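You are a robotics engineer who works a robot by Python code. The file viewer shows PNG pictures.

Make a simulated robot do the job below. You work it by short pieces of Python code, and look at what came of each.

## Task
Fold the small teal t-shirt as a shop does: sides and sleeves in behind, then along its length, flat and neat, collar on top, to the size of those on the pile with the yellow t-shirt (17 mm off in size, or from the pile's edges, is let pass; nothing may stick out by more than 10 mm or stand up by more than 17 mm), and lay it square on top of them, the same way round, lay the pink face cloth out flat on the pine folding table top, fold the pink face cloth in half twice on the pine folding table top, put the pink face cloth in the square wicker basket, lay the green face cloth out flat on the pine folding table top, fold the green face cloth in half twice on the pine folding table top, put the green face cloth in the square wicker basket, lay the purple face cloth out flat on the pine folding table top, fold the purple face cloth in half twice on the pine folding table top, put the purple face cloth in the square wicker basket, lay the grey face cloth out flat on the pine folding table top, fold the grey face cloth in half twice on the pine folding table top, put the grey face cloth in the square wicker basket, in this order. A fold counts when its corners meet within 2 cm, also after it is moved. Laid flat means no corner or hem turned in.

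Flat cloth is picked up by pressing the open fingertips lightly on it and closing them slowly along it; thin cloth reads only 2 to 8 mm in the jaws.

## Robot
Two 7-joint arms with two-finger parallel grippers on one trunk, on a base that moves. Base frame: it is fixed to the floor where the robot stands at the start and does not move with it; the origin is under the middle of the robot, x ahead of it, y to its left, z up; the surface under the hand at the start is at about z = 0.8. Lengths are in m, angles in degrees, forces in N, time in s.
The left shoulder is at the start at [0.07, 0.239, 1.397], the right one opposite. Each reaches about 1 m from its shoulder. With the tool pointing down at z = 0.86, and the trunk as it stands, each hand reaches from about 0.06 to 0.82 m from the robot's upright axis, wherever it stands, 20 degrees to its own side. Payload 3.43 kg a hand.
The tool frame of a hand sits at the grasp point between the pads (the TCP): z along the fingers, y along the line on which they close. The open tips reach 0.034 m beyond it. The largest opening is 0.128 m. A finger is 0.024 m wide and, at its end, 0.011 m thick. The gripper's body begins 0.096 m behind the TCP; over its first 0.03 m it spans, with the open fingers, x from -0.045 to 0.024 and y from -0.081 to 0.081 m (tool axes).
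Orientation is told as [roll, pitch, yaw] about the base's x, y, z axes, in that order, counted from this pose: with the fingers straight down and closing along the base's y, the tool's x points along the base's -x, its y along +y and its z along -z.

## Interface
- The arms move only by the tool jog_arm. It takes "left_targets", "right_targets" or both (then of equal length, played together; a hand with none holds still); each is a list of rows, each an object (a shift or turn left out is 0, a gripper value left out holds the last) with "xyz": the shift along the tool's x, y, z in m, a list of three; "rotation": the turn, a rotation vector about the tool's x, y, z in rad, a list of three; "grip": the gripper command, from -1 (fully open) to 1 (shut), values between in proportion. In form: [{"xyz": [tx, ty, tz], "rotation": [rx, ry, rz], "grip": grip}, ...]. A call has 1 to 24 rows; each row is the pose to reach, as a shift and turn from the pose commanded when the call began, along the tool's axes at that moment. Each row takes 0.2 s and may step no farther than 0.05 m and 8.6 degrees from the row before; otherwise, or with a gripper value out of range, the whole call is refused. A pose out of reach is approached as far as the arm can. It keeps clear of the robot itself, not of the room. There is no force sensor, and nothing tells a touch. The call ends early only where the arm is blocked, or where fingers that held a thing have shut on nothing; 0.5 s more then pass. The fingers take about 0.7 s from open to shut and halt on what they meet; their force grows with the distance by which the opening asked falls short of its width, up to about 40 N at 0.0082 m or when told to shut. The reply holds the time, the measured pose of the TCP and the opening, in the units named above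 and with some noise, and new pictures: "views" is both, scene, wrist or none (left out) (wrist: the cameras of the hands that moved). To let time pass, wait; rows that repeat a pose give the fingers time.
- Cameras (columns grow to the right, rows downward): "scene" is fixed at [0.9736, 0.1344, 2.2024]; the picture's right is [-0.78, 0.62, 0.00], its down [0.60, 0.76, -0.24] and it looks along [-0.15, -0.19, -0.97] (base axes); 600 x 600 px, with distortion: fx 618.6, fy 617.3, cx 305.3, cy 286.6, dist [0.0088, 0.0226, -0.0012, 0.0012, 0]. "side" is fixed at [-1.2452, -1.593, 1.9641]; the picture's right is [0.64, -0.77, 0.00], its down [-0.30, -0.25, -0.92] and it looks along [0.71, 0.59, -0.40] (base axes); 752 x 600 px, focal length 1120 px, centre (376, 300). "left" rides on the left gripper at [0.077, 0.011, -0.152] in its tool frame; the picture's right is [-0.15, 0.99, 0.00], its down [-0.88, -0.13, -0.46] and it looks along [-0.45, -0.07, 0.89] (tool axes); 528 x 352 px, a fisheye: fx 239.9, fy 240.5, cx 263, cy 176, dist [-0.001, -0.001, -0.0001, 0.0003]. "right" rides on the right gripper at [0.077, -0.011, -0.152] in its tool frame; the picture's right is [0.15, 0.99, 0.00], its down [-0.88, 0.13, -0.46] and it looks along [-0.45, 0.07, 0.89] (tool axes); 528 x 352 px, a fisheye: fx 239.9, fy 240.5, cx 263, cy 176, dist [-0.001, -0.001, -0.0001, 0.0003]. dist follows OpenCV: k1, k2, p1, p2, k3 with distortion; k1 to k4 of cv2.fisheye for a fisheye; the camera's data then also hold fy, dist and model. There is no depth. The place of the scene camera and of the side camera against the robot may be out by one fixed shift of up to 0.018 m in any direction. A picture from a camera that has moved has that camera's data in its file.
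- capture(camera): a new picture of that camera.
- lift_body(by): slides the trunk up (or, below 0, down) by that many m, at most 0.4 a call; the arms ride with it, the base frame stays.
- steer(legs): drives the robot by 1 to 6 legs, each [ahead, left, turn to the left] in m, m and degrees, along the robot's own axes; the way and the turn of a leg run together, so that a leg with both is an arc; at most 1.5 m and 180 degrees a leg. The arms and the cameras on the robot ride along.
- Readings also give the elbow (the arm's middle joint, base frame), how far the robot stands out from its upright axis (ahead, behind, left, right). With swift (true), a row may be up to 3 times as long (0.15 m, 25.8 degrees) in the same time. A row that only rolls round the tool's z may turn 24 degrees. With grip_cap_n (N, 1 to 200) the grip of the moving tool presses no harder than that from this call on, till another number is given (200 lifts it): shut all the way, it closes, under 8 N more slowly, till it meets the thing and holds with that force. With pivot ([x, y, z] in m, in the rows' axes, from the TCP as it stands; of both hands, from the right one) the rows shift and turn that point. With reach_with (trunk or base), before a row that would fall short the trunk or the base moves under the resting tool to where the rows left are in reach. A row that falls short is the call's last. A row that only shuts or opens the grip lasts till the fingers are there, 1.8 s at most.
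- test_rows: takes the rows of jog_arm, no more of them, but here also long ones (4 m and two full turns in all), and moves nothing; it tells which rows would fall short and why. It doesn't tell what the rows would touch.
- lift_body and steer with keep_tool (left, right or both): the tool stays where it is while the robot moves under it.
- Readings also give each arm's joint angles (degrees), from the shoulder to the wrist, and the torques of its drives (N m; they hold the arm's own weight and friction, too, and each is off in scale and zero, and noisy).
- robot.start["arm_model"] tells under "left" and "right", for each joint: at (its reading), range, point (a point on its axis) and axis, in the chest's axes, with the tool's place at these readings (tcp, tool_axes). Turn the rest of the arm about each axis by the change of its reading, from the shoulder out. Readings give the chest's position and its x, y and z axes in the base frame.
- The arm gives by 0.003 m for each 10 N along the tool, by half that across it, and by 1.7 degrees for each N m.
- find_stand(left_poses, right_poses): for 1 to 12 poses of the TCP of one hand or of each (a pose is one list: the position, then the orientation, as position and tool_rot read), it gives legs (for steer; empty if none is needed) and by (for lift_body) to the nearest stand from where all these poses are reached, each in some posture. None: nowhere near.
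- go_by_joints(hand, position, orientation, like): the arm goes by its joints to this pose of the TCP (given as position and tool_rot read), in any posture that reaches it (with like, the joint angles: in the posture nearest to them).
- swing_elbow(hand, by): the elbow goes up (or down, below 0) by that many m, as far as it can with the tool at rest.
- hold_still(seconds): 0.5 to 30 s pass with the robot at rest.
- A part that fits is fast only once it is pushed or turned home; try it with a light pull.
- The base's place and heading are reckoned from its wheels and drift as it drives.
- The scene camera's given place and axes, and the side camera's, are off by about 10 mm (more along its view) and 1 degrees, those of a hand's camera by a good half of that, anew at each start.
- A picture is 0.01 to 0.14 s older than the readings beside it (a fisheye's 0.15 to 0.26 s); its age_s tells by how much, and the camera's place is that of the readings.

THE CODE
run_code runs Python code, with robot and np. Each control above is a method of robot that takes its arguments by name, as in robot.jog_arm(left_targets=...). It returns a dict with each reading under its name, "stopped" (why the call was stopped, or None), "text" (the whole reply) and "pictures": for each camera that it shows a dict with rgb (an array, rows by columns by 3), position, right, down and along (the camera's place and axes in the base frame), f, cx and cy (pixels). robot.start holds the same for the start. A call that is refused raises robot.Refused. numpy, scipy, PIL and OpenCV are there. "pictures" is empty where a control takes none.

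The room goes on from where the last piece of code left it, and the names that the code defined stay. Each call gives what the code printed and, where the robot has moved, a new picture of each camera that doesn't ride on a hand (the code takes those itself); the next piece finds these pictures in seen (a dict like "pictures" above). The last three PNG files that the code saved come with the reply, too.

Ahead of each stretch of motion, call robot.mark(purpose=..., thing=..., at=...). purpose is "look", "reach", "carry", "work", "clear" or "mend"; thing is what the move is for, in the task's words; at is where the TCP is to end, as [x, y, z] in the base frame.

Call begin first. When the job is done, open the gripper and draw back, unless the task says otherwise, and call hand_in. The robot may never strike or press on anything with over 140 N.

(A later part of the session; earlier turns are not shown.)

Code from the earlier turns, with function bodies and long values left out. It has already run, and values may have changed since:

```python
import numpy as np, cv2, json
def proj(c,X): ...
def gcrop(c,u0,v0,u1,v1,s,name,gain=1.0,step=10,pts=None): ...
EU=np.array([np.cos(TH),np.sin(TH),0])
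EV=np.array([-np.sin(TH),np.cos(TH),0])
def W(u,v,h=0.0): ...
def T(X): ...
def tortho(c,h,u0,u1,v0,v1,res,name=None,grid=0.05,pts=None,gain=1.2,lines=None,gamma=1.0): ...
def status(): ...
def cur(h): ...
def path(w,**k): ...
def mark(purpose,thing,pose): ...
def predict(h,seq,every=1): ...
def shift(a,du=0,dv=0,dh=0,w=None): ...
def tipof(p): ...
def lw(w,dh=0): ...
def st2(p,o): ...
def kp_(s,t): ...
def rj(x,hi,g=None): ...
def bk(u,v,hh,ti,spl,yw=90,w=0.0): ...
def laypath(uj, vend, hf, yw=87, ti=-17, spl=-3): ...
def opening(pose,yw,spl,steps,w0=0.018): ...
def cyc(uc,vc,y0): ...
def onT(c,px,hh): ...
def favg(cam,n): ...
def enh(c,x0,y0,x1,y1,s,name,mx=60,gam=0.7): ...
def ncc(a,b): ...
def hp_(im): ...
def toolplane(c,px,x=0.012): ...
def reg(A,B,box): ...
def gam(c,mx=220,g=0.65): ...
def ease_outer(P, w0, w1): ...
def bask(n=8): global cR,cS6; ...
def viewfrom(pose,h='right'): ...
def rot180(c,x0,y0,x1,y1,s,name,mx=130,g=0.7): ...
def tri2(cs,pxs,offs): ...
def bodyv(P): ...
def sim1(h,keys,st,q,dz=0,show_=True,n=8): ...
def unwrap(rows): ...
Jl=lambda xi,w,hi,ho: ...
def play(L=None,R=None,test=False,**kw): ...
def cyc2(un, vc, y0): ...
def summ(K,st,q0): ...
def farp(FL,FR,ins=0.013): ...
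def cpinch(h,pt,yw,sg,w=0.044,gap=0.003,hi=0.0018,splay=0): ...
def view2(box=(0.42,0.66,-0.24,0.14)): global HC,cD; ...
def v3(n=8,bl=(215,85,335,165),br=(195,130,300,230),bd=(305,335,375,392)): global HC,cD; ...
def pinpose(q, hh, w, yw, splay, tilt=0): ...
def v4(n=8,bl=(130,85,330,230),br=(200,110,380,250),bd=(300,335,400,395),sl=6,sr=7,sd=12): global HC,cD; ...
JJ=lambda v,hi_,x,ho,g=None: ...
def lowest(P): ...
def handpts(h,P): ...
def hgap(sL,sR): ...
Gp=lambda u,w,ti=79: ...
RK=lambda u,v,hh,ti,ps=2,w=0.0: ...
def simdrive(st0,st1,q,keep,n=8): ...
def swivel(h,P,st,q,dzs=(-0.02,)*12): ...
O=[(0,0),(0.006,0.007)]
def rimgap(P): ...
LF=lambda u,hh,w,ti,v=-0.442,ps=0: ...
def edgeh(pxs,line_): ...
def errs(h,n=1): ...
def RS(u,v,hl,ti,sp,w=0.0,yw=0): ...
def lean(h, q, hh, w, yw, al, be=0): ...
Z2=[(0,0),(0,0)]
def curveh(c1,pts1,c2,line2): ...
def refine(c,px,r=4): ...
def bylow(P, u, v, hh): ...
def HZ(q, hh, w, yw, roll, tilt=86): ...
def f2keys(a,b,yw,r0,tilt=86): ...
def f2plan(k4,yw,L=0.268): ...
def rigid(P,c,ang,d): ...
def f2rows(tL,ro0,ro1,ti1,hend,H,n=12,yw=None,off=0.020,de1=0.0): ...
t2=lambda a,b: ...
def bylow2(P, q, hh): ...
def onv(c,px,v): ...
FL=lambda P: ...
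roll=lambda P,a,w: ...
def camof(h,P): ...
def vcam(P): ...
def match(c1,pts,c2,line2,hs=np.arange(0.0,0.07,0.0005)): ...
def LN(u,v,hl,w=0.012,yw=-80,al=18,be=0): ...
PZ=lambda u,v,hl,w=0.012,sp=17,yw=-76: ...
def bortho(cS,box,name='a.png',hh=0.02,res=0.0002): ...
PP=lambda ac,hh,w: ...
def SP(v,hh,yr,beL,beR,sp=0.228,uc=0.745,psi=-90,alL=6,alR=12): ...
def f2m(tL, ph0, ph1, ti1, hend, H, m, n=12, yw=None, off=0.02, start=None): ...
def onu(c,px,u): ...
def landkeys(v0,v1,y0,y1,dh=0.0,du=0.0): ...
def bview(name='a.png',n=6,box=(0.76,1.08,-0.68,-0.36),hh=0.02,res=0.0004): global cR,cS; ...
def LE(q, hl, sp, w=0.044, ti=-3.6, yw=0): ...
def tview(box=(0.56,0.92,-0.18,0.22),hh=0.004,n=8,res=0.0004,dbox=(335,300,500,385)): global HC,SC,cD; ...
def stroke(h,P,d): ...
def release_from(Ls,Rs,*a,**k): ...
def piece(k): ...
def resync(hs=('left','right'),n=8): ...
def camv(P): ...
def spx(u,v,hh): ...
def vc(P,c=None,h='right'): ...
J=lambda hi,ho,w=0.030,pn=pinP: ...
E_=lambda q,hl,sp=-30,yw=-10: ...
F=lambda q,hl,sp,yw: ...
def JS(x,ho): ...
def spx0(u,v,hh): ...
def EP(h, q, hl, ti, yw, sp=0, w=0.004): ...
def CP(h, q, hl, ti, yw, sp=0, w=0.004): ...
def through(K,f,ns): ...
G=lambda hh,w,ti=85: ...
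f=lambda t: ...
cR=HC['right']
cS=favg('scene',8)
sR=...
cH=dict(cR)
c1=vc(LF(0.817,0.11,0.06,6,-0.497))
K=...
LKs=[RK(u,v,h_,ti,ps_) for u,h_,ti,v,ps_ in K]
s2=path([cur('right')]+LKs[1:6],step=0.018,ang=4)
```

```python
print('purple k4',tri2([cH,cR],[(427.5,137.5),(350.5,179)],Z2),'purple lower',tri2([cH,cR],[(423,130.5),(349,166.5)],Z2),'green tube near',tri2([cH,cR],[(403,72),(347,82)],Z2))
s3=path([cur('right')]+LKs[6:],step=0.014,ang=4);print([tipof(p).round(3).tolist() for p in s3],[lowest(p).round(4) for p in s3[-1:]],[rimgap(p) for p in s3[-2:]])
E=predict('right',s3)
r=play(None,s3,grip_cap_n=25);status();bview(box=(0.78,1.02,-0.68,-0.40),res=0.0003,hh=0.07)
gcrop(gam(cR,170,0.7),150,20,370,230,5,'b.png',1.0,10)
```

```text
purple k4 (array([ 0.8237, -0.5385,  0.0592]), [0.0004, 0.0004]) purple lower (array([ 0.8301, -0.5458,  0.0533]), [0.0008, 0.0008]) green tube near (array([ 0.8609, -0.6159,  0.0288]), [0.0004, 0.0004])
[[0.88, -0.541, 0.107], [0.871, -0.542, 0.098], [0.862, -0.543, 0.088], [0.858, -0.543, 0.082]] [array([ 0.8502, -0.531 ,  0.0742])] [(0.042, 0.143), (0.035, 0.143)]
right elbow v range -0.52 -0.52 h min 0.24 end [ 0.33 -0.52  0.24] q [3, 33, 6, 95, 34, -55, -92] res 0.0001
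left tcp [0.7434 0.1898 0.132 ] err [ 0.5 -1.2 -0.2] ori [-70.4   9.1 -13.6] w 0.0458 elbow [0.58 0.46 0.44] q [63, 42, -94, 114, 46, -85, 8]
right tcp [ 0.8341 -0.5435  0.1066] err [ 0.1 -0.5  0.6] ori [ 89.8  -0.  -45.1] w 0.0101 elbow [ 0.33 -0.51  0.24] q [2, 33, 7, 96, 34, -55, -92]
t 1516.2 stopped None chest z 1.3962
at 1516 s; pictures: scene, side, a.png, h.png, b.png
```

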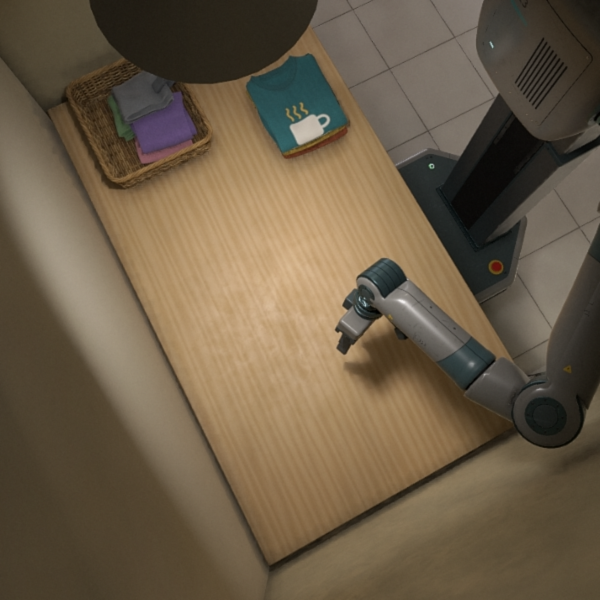

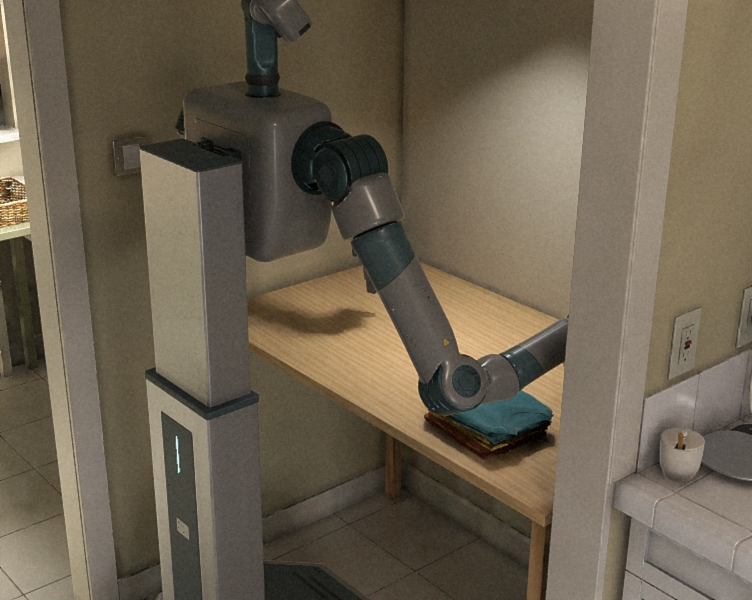

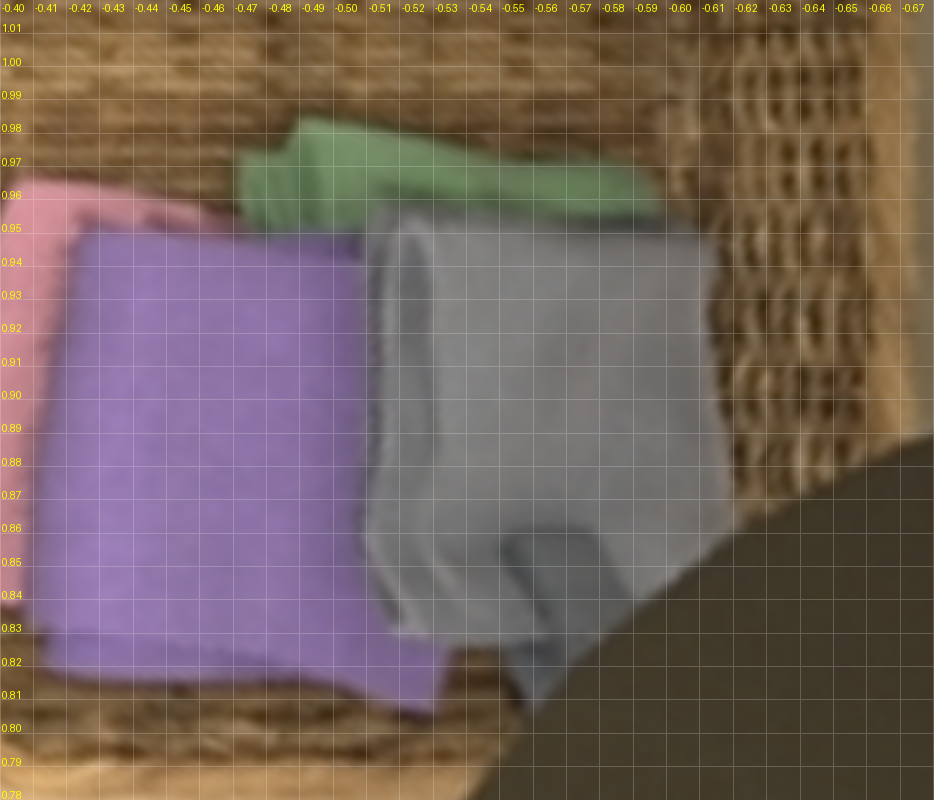

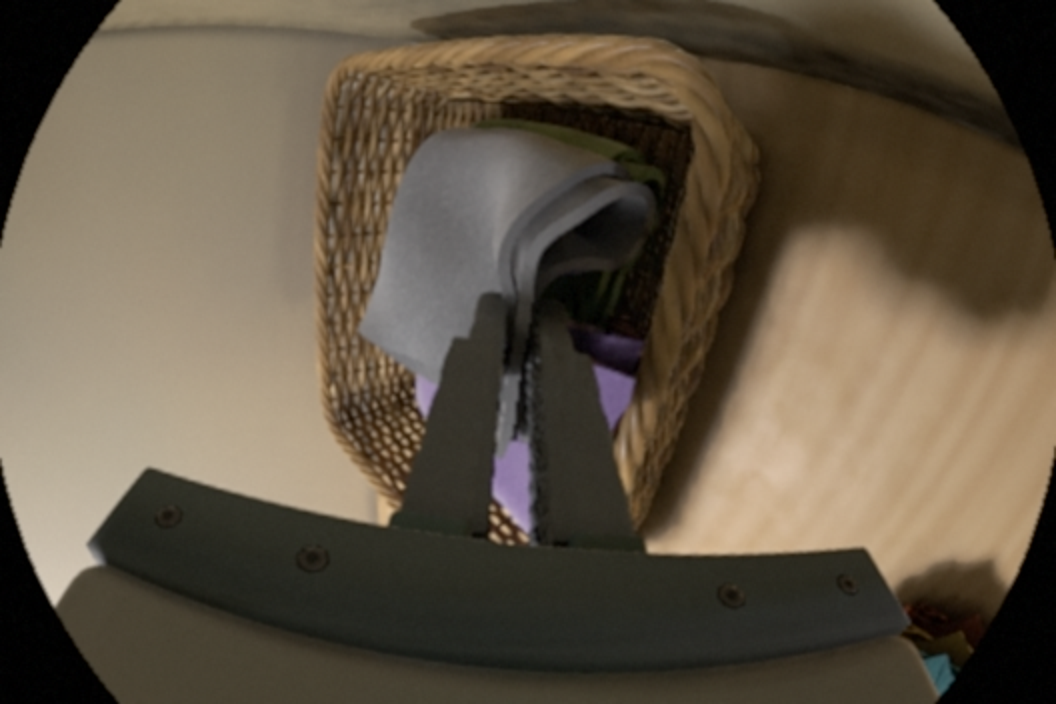

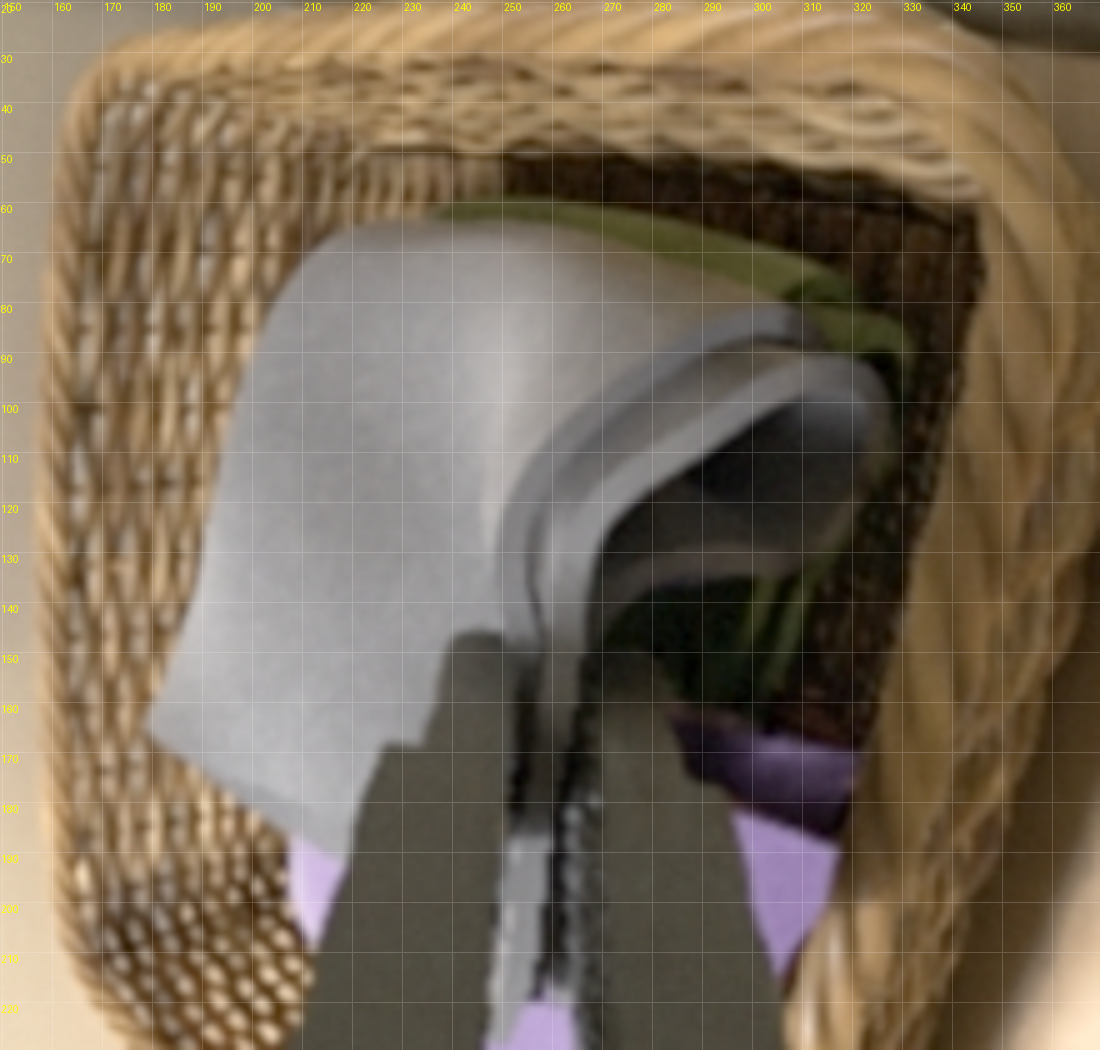

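```python
cP=vc(LKs[5]);cR=favg('right',12);cS=favg('scene',24)
for nm,c,pts in(('before lower',cP,[(305,161),(330,164),(349,166.5)]),('before top',cP,[(305,170),(330,174.5),(350.5,179)]),('now lower',cR,[(290,163),(305,166),(321,170)]),('now top',cR,[(297,182),(308,185.5),(317,189)])):
    print(nm,[[onT(c,p,h_).round(4).tolist() for p in pts] for h_ in ((0.053,) if 'lower' in nm else (0.060,0.066))])
bortho(cS,(0.78,0.88,-0.58,-0.46),'a.png',0.06,0.00012)
gcrop(gam(cR,110,0.7),270,145,335,225,12,'b.png',1.0,5)
```

```text
before lower [[[0.8754, -0.5344, 0.053], [0.8492, -0.5419, 0.053], [0.8311, -0.547, 0.053]]]
before top [[[0.8694, -0.529, 0.06], [0.8437, -0.5355, 0.06], [0.8242, -0.5398, 0.06]], [[0.8662, -0.5318, 0.066], [0.8413, -0.5382, 0.066], [0.8225, -0.5423, 0.066]]]
now lower [[[0.8466, -0.5423, 0.053], [0.8314, -0.5461, 0.053], [0.8164, -0.5493, 0.053]]]
now top [[[0.831, -0.5333, 0.06], [0.8203, -0.5354, 0.06], [0.8118, -0.5366, 0.06]], [[0.8274, -0.5368, 0.066], [0.8171, -0.5388, 0.066], [0.809, -0.5399, 0.066]]]
at 1516 s; pictures: a.png, b.png
```

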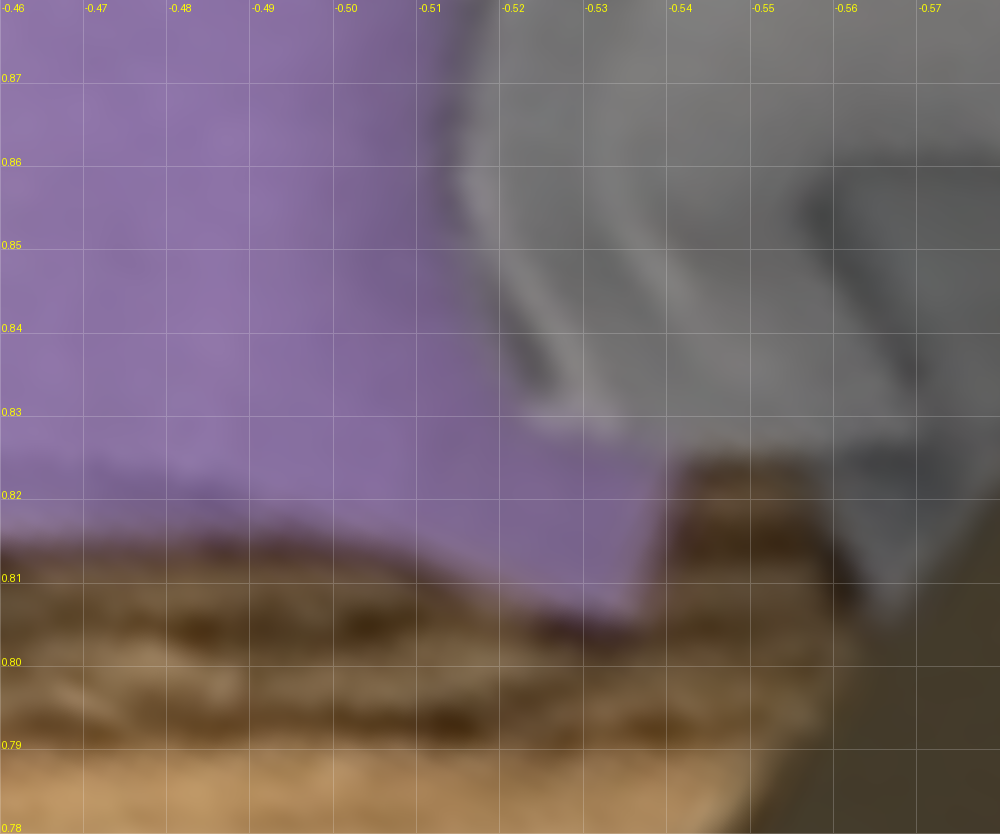

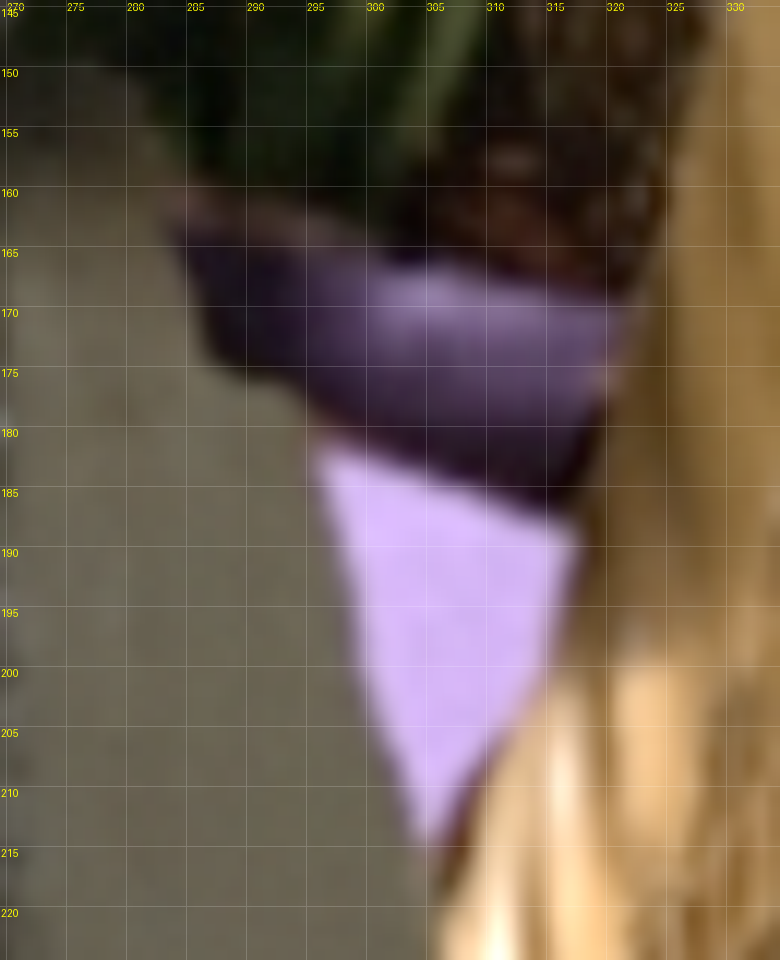

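```python
s3=[RK(0.858+0.020*t,-0.543,0.082+0.001*t,45-7*t,0) for t in (0.15,0.4,0.65,0.87,1.0)]
E=predict('right',s3)
mark('mend','purple face cloth',s3[-1]);r=play(None,s3,grip_cap_n=25);status();bview(box=(0.78,1.02,-0.68,-0.40),res=0.0003,hh=0.065,n=12)
cR=favg('right',12);gcrop(gam(cR,120,0.7),270,135,370,235,10,'b.png',1.0,5)
```

```text
right elbow v range -0.52 -0.52 h min 0.24 end [ 0.38 -0.52  0.25] q [10, 34, 2, 90, 34, -64, -91] res 0.0001
left tcp [0.7434 0.1896 0.132 ] err [ 0.6 -1.4 -0.2] ori [-70.4   9.1 -13.6] w 0.0458 elbow [0.58 0.46 0.44] q [63, 42, -94, 114, 46, -85, 8]
right tcp [ 0.8568 -0.5436  0.1105] err [-0.2 -0.6  0.7] ori [ 89.8   0.1 -38.1] w 0.0101 elbow [ 0.37 -0.52  0.25] q [9, 34, 3, 92, 34, -64, -91]
t 1517.6 stopped None chest z 1.3962
at 1518 s; pictures: scene, side, a.png, h.png, b.png
```

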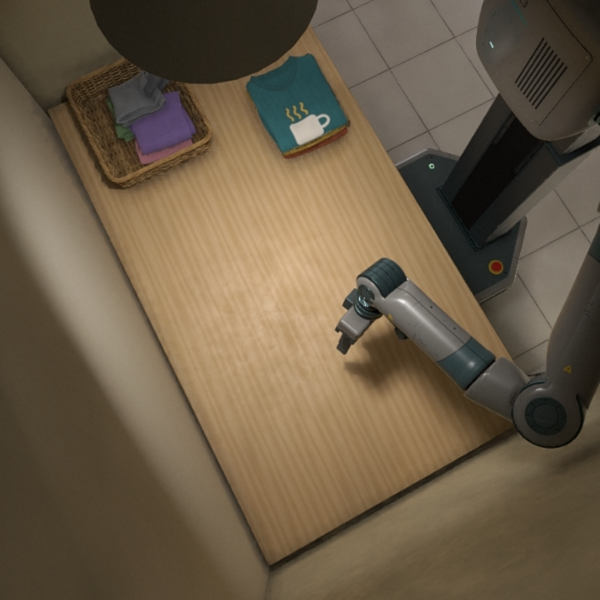

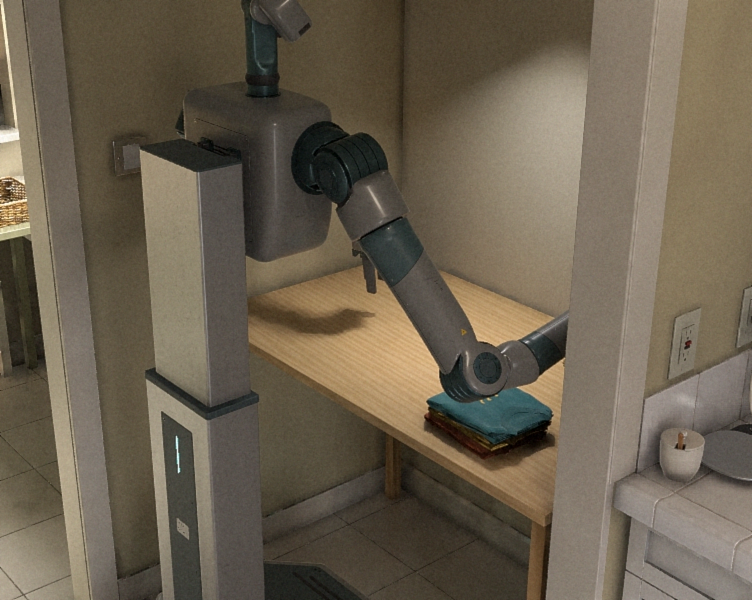

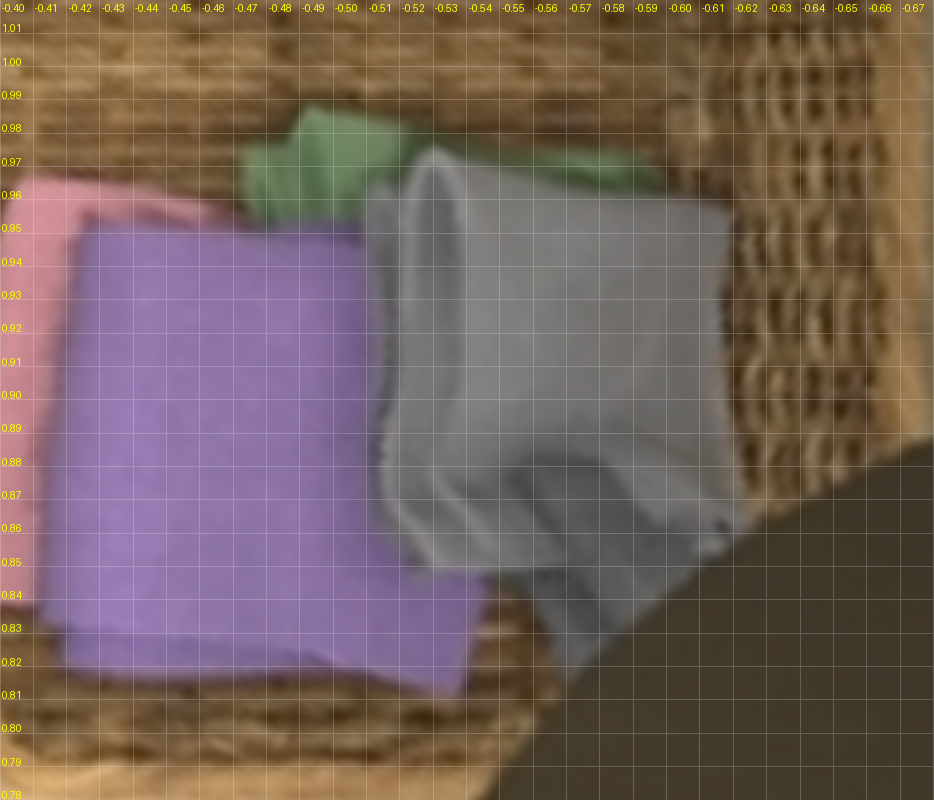

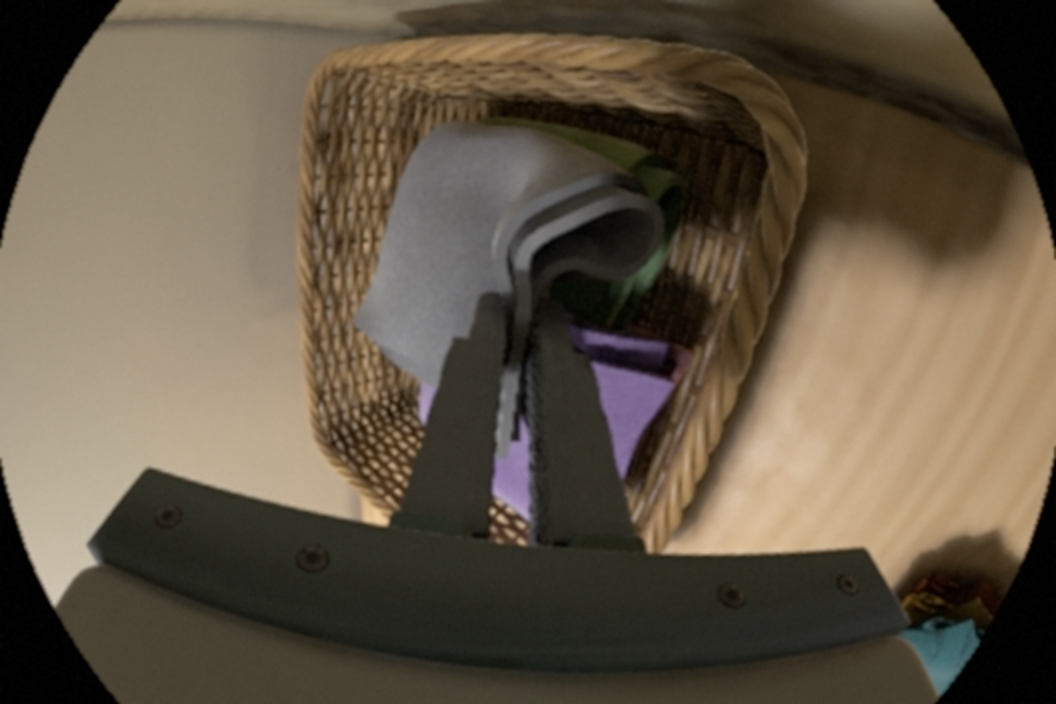

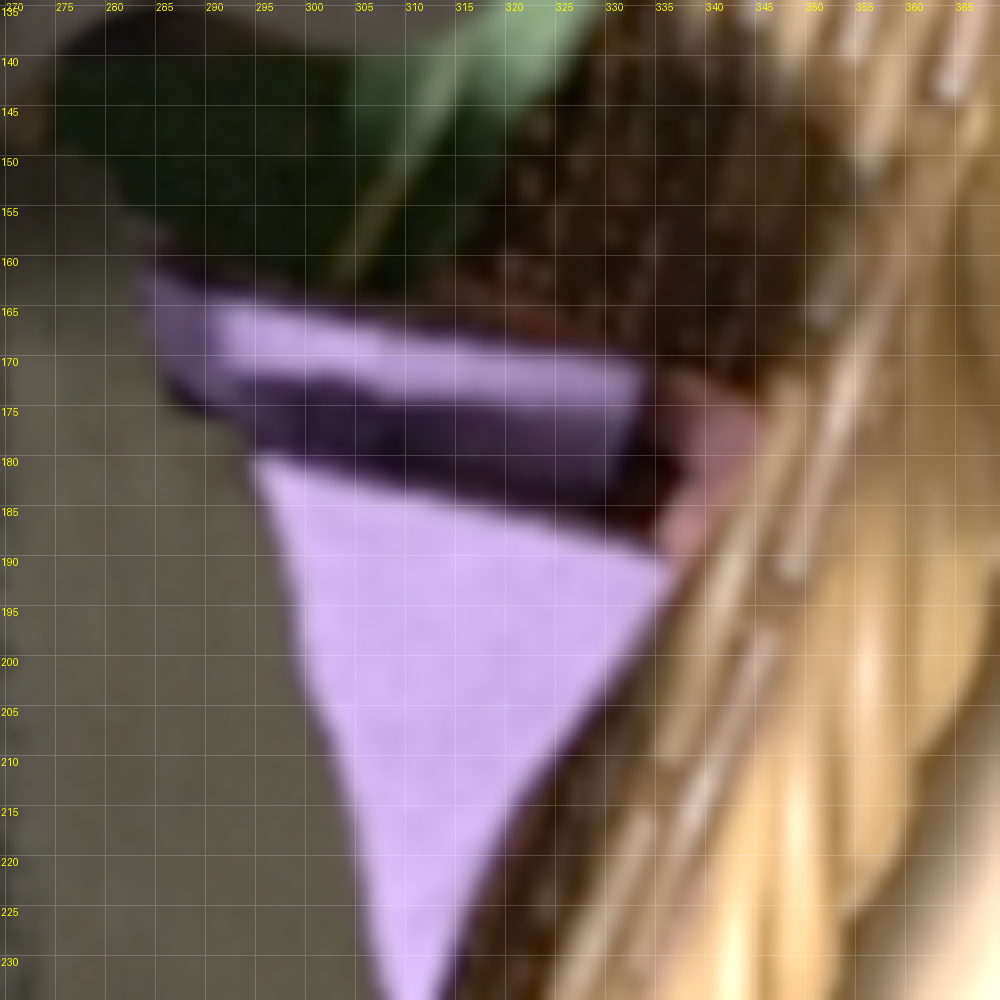

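```python
cQ=dict(cR);cM=vc(LKs[7])
print('k4',[onT(cR,(337.5,190.5),h_).round(4) for h_ in(0.055,0.059,0.064)],tri2([cR,cS],[(337.5,190.5),spx(0.811,-0.537,0.065)],O))
print('k3',[onT(cR,(333.5,171.5),h_).round(4) for h_ in(0.048,0.053,0.057)])
print('before: k4',tri2([cP,cS],[(350.5,179),spx(0.820,-0.542,0.065)],O))
print('top edge',[onT(cR,p,0.064).round(4) for p in[(295,180.5),(315,185)]],'k3 edge',[onT(cR,p,0.058).round(4) for p in[(284,162),(305,166)]])
print(lowest(cur('right')),tipof(cur('right')))
gcrop(gam(cR,130,0.7),230,60,350,260,6,'b.png',1.0,10)
```

```text
k4 [array([ 0.8159, -0.5367,  0.055 ]), array([ 0.815 , -0.5387,  0.059 ]), array([ 0.8138, -0.5412,  0.064 ])] (array([ 0.8125, -0.5397,  0.0617]), [0.0019, 0.0019])
k3 [array([ 0.8258, -0.5474,  0.048 ]), array([ 0.8244, -0.5495,  0.053 ]), array([ 0.8233, -0.5512,  0.057 ])]
before: k4 (array([ 0.8213, -0.5419,  0.0659]), [0.0013, 0.0013])
top edge [array([ 0.8505, -0.5333,  0.064 ]), array([ 0.8326, -0.5373,  0.064 ])] k3 edge [array([ 0.8674, -0.5418,  0.058 ]), array([ 0.8475, -0.5461,  0.058 ])]
[ 0.86933188 -0.531       0.07622772] [ 0.878 -0.543  0.083]
at 1518 s; pictures: b.png
```

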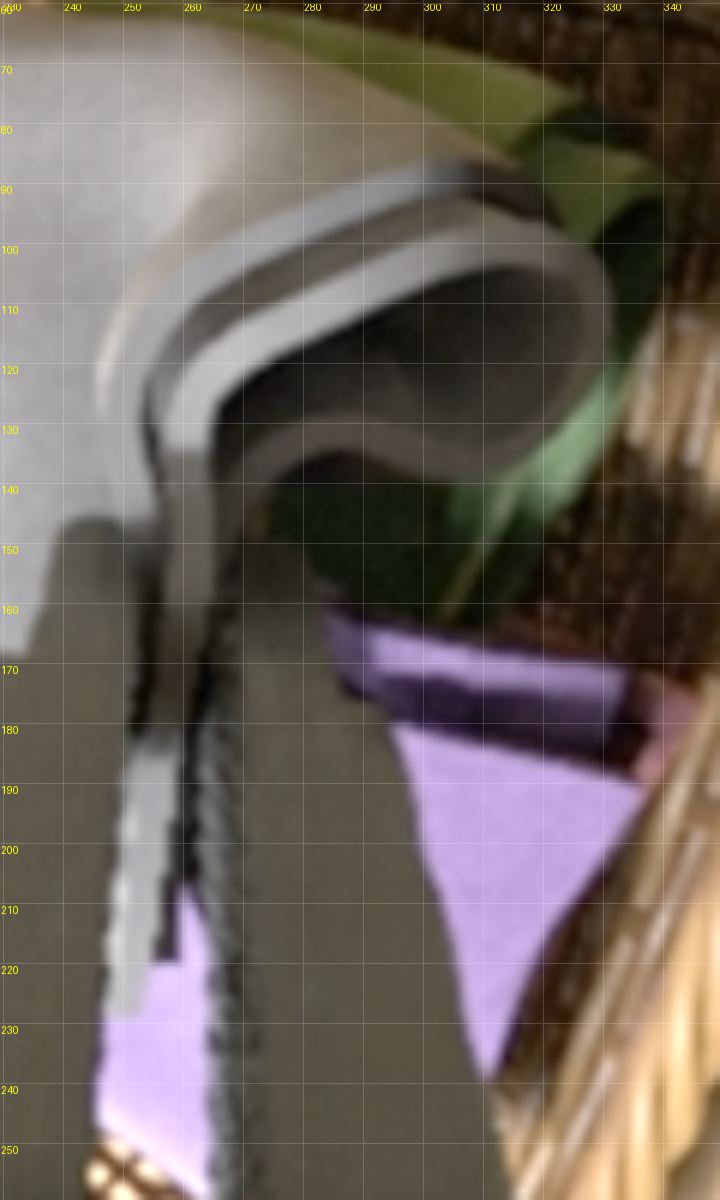

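```python
def LT(u,v,hl,ti):
    P=RK(u,v,0.08,ti,0);return shift(P,dh=hl-lowest(P)[2])
s3=[LT(0.879,-0.538,0.079,41),LT(0.880,-0.531,0.078,44),LT(0.880,-0.528,0.073,45),LT(0.880,-0.528,0.067,45),LT(0.882,-0.5285,0.0655,45),LT(0.886,-0.5295,0.0655,45),LT(0.891,-0.531,0.0655,45)]
E=predict('right',s3);print([tipof(p).round(3).tolist() for p in s3],rimgap(s3[3]))
mark('mend','purple face cloth',s3[-1]);r=play(None,s3,grip_cap_n=25);status();bview(box=(0.78,1.02,-0.68,-0.40),res=0.0003,hh=0.065,n=12)
cR=favg('right',12);gcrop(gam(cR,120,0.7),260,110,370,220,9,'b.png',1.0,5)
```

```text
right elbow v range -0.52 -0.5 h min 0.24 end [ 0.36 -0.5   0.24] q [8, 31, 3, 90, 32, -54, -93] res 0.0001
[[0.879, -0.538, 0.086], [0.88, -0.531, 0.086], [0.88, -0.528, 0.081], [0.88, -0.528, 0.075], [0.882, -0.529, 0.073], [0.886, -0.53, 0.073], [0.891, -0.531, 0.073]] (0.045, 0.116)
left tcp [0.7433 0.19   0.1319] err [ 0.5 -1.  -0.3] ori [-70.4   9.1 -13.6] w 0.0458 elbow [0.58 0.46 0.44] q [63, 42, -94, 114, 46, -85, 8]
right tcp [ 0.8668 -0.5311  0.098 ] err [-0.1 -0.1  0.7] ori [ 90.2  -0.  -44.8] w 0.0101 elbow [ 0.36 -0.5   0.24] q [7, 31, 3, 91, 32, -54, -93]
t 1519.6 stopped None chest z 1.3963
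at 1520 s; pictures: scene, side, a.png, h.png, b.png
```

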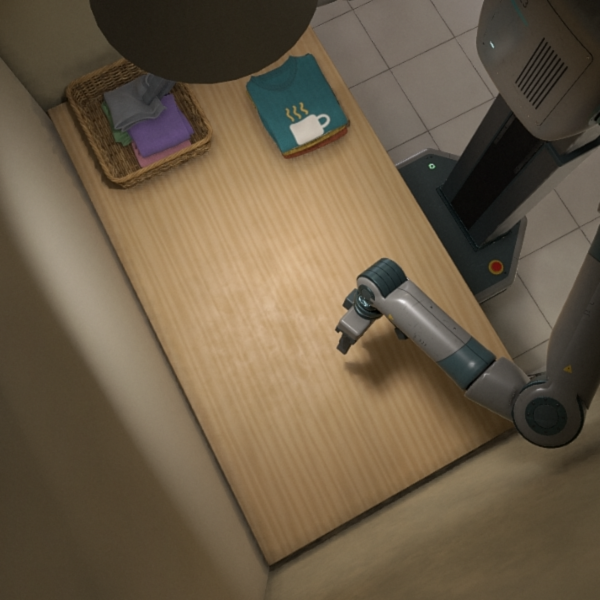

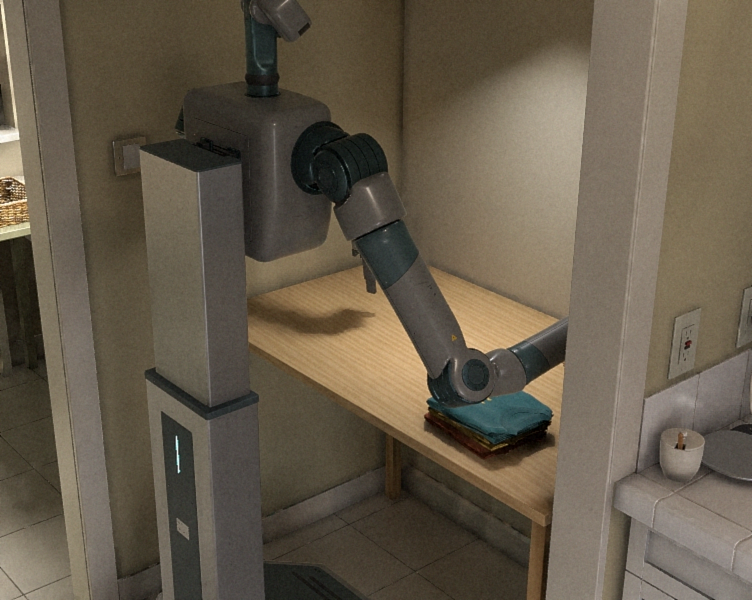

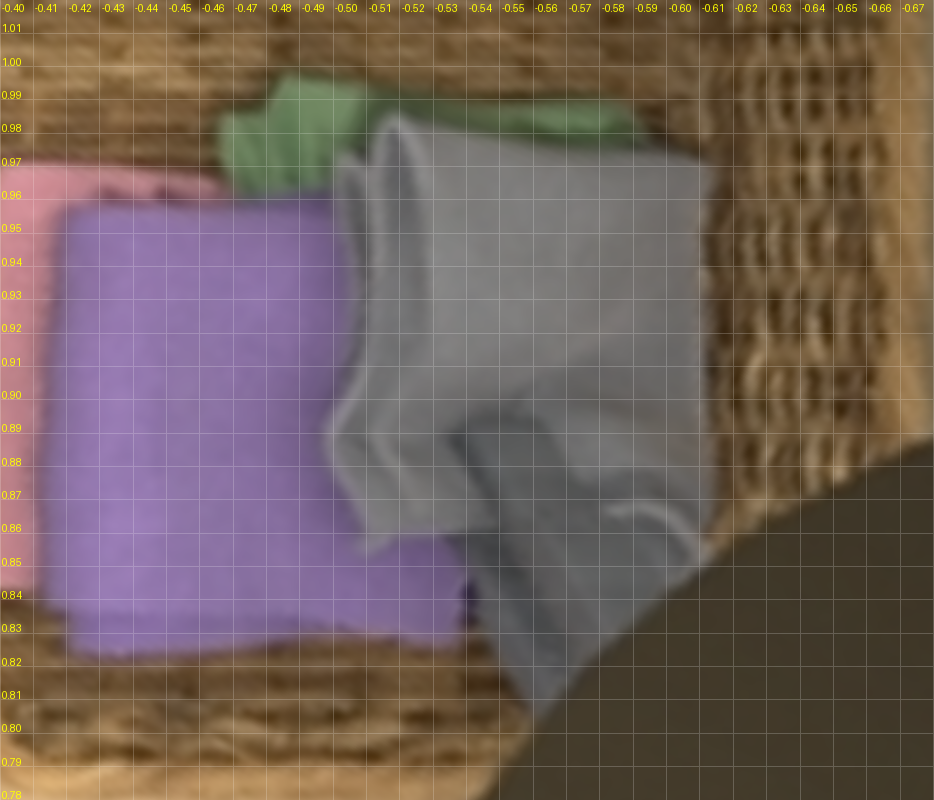

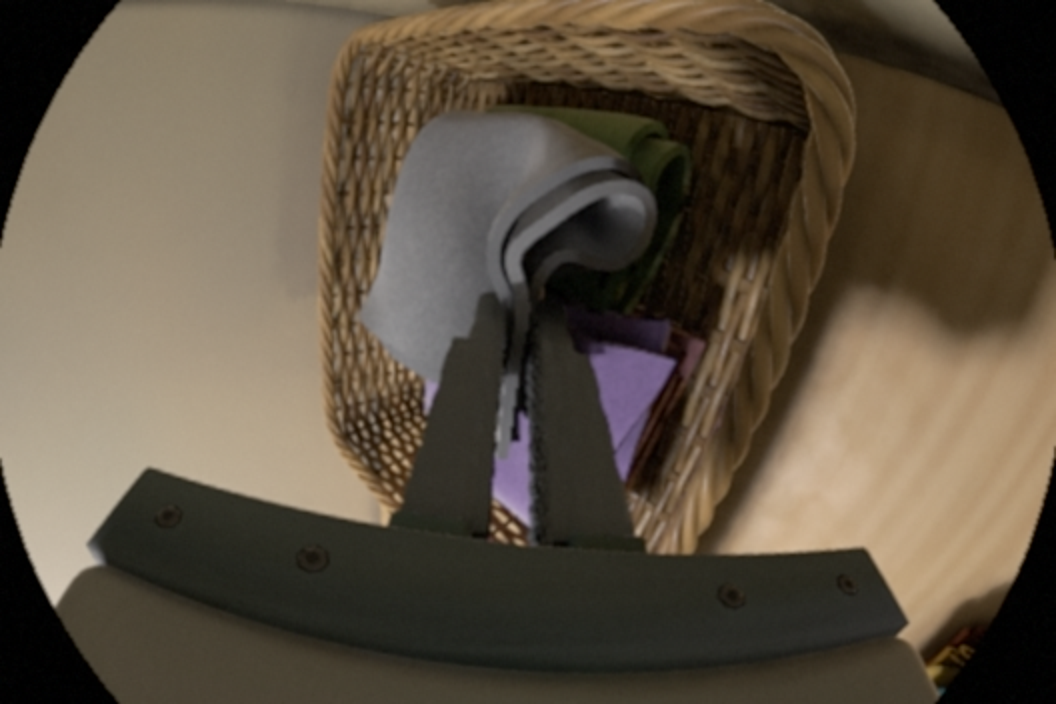

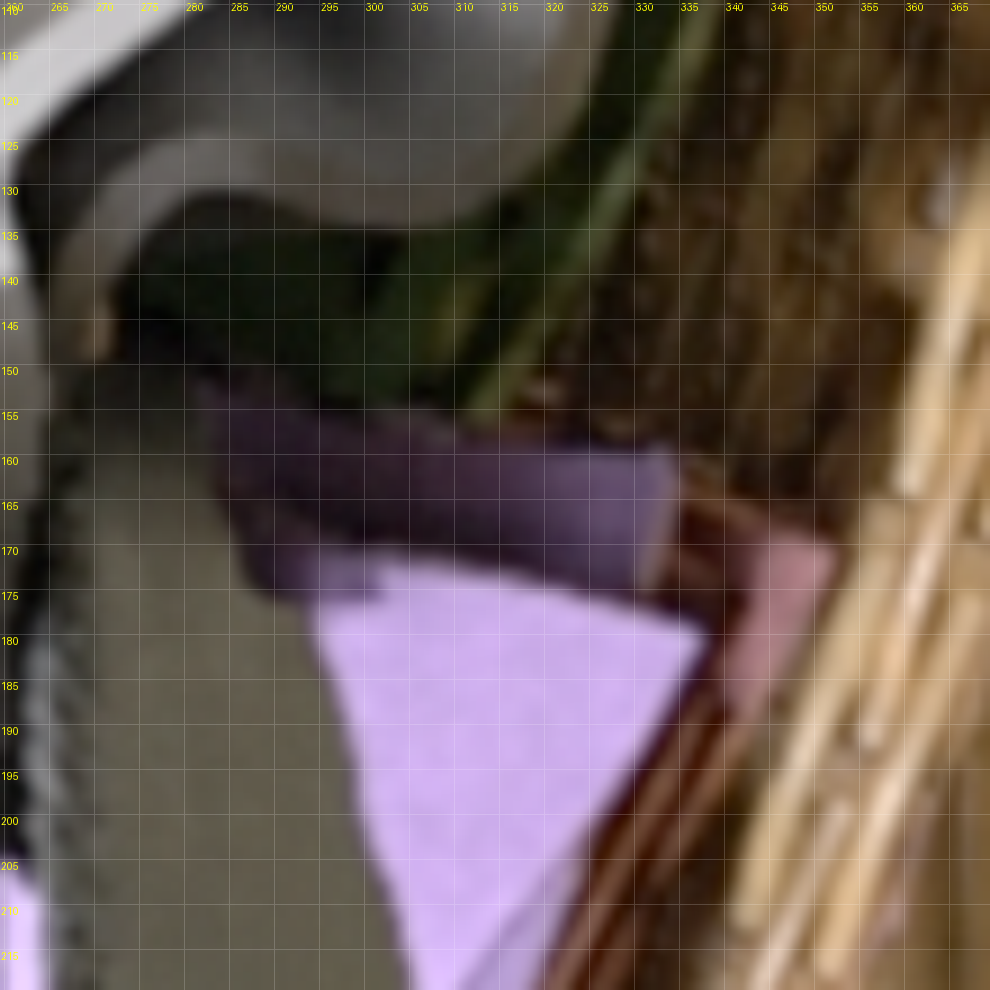

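```python
print('k4',[onT(cR,(338,180),h_).round(4) for h_ in(0.055,0.06,0.065)],tri2([cR,cS],[(338,180),spx(0.826,-0.538,0.065)],O))
print('k3',[onT(cR,(334,159.5),h_).round(4) for h_ in(0.048,0.053,0.057)])
for nm,c,p in(('pink before',cP,(368,173)),('pink before 2',cP,(362,170)),('pink mid',cQ,(347,177)),('pink now',cR,(352,170.5))): print(nm,[onT(c,p,h_).round(4) for h_ in(0.015,0.0215,0.028)])
cR=favg('right',20);gcrop(gam(cR,70,0.7),305,145,365,225,13,'b.png',1.0,5)
gcrop(gam(cQ,70,0.7),305,145,365,225,13,'c.png',1.0,5)
cS=favg('scene',20);bortho(cS,(0.79,1.01,-0.56,-0.38),'a.png',0.035,0.00022)
```

```text
k4 [array([ 0.8288, -0.5408,  0.055 ]), array([ 0.827 , -0.5431,  0.06  ]), array([ 0.8251, -0.5454,  0.065 ])] (array([ 0.8264, -0.5423,  0.0589]), [0.001, 0.001])
k3 [array([ 0.8394, -0.5509,  0.048 ]), array([ 0.8373, -0.5527,  0.053 ]), array([ 0.8356, -0.5542,  0.057 ])]
pink before [array([ 0.8213, -0.5351,  0.015 ]), array([ 0.8199, -0.5374,  0.0215]), array([ 0.8185, -0.5398,  0.028 ])]
pink before 2 [array([ 0.8284, -0.5354,  0.015 ]), array([ 0.8268, -0.5377,  0.0215]), array([ 0.8251, -0.5401,  0.028 ])]
pink mid [array([ 0.8205, -0.5341,  0.015 ]), array([ 0.8191, -0.5368,  0.0215]), array([ 0.8178, -0.5395,  0.028 ])]
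pink now [array([ 0.8341, -0.5367,  0.015 ]), array([ 0.832 , -0.5392,  0.0215]), array([ 0.8299, -0.5416,  0.028 ])]
at 1520 s; pictures: b.png, c.png, a.png
```

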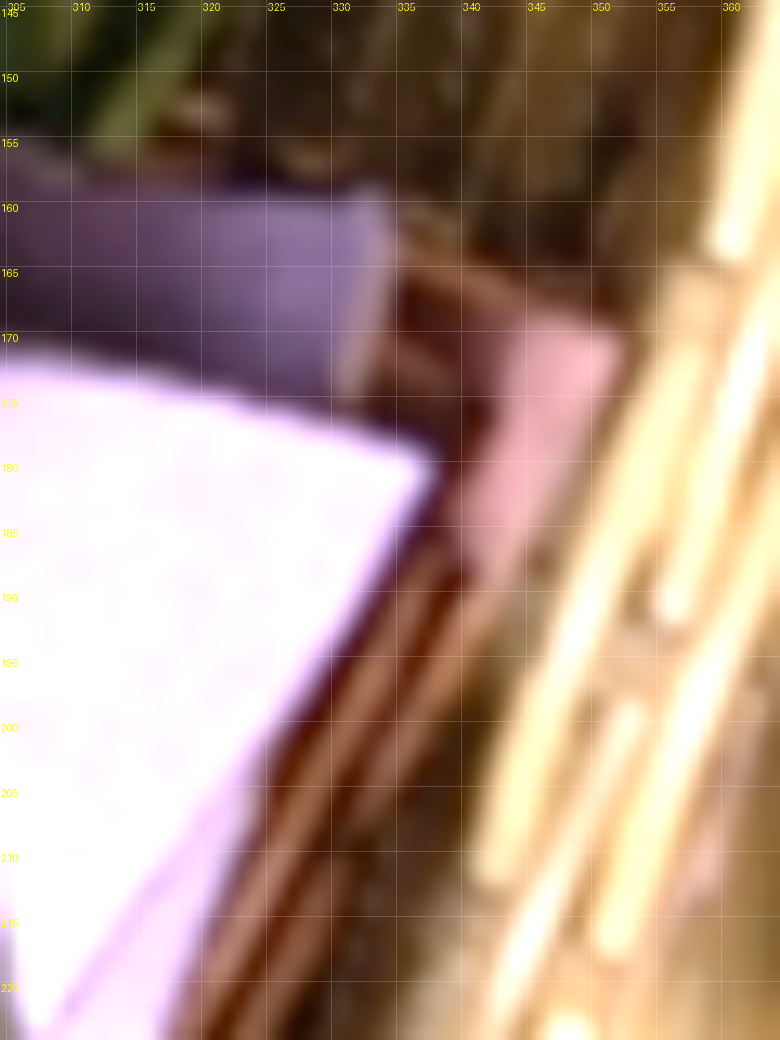

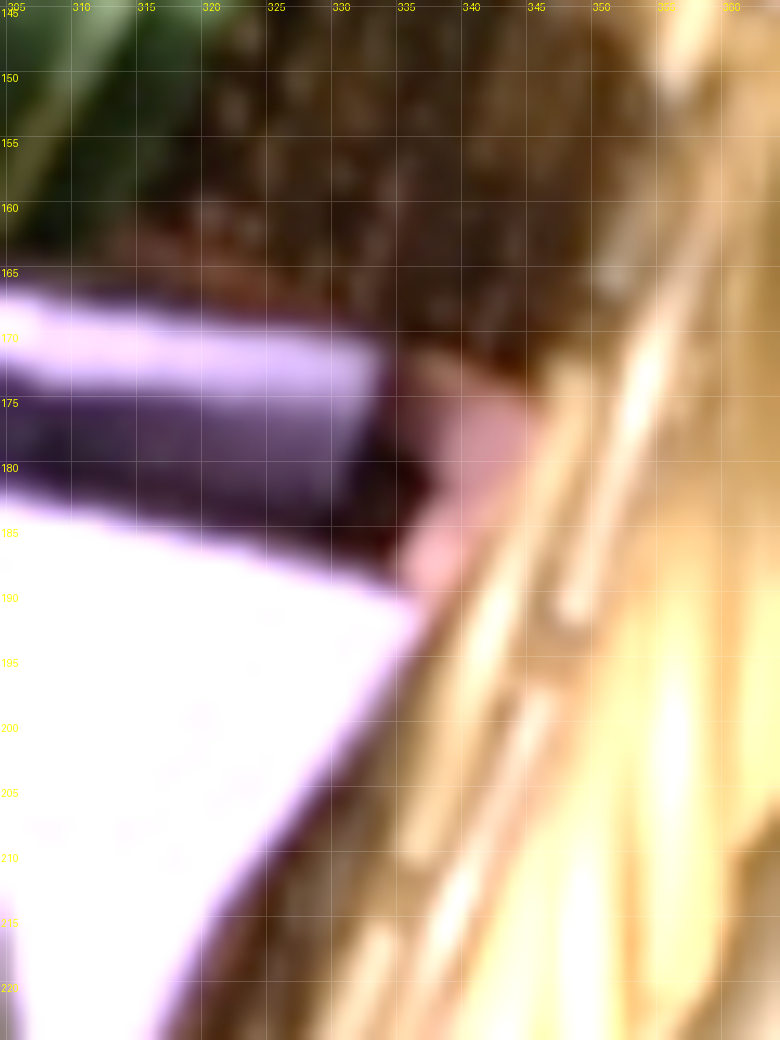

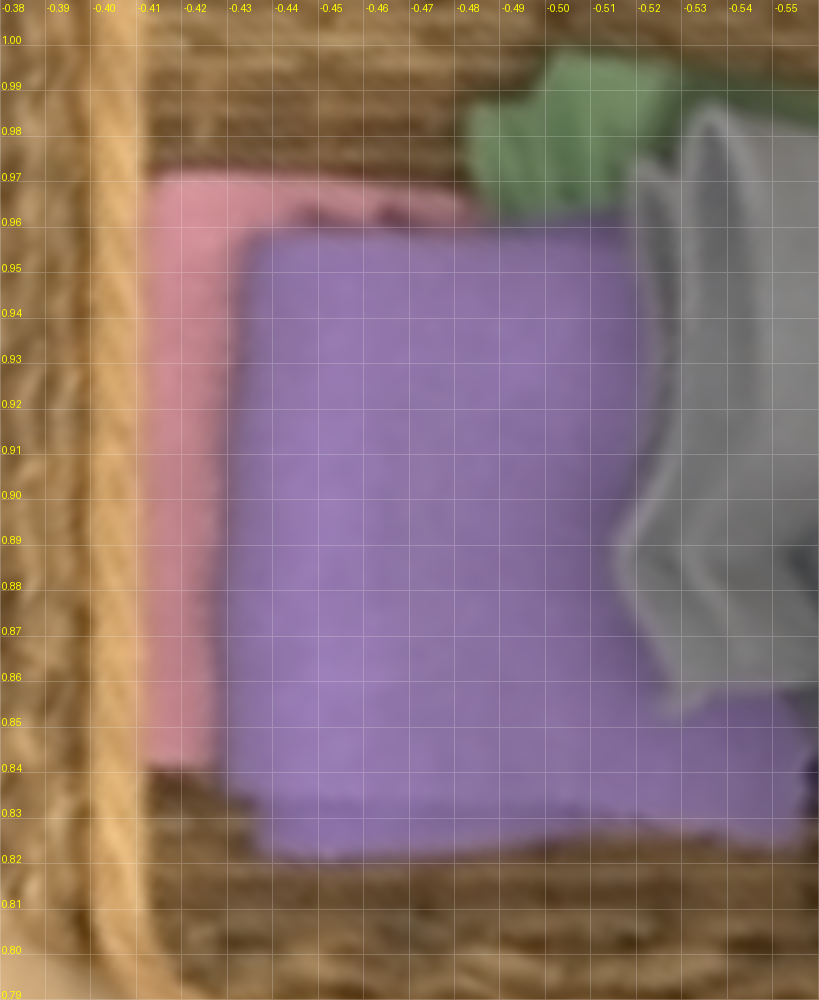

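```python
cS=favg('scene',60)
c2=dict(cS);c2['position']=cS['position']-EU*O[1][0]-EV*O[1][1]
tortho(gam(c2,130,1.0),0.06,0.93,1.01,-0.55,-0.40,0.00012,'a.png',grid=0.01,gain=1.0)
us=np.arange(0.944,0.976,0.002)
from scipy.ndimage import map_coordinates
for v_ in(-0.44,-0.46,-0.475,-0.485,-0.495):
    px=proj(c2,np.array([W(u_,v_,0.06) for u_ in us]));col=np.stack([map_coordinates(cS['rgb'][...,k].astype(float),[px[:,1],px[:,0]],order=3) for k in range(3)],1)
    print(v_,' '.join('%.3f:%d,%d,%d'%(u_,*c) for u_,c in zip(us,col)))
print(T(cS['position']))
```

```text
-0.44 0.944:90,70,106 0.946:90,71,106 0.948:89,70,104 0.950:87,69,103 0.952:88,69,103 0.954:89,70,103 0.956:89,69,97 0.958:82,59,80 0.960:79,52,65 0.962:91,60,67 0.964:108,72,78 0.966:113,75,79 0.968:110,74,75 0.970:87,57,52 0.972:64,40,28 0.974:73,52,34 0.976:73,54,34
-0.46 0.944:87,69,103 0.946:86,67,101 0.948:87,68,101 0.950:88,70,102 0.952:86,68,100 0.954:85,67,97 0.956:83,64,88 0.958:76,55,72 0.960:75,51,61 0.962:85,58,63 0.964:95,66,68 0.966:91,65,64 0.968:72,49,44 0.970:57,38,29 0.972:56,42,26 0.974:63,48,31 0.976:60,45,28
-0.475 0.944:83,66,98 0.946:82,65,98 0.948:82,65,98 0.950:82,66,98 0.952:82,66,95 0.954:79,63,91 0.956:73,59,82 0.958:62,51,67 0.960:57,49,56 0.962:55,52,50 0.964:53,56,45 0.966:52,59,44 0.968:53,64,45 0.970:56,68,47 0.972:58,72,49 0.974:60,74,51 0.976:62,76,53
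-0.485 0.944:82,66,98 0.946:81,65,97 0.948:79,64,95 0.950:79,63,94 0.952:78,62,92 0.954:76,61,89 0.956:73,59,85 0.958:63,52,74 0.960:58,53,65 0.962:59,61,60 0.964:59,68,56 0.966:58,71,51 0.968:57,71,50 0.970:60,74,52 0.972:62,76,54 0.974:61,74,53 0.976:60,73,52
-0.495 0.944:73,58,88 0.946:72,58,89 0.948:73,59,88 0.950:72,58,86 0.952:71,58,85 0.954:69,55,82 0.956:64,50,76 0.958:59,47,71 0.960:55,46,64 0.962:50,48,56 0.964:53,58,54 0.966:56,66,52 0.968:56,69,50 0.970:56,70,50 0.972:59,73,52 0.974:59,75,52 0.976:61,77,54
[0.93382607 0.30573203 1.40943955]
at 1520 s; pictures: a.png
```

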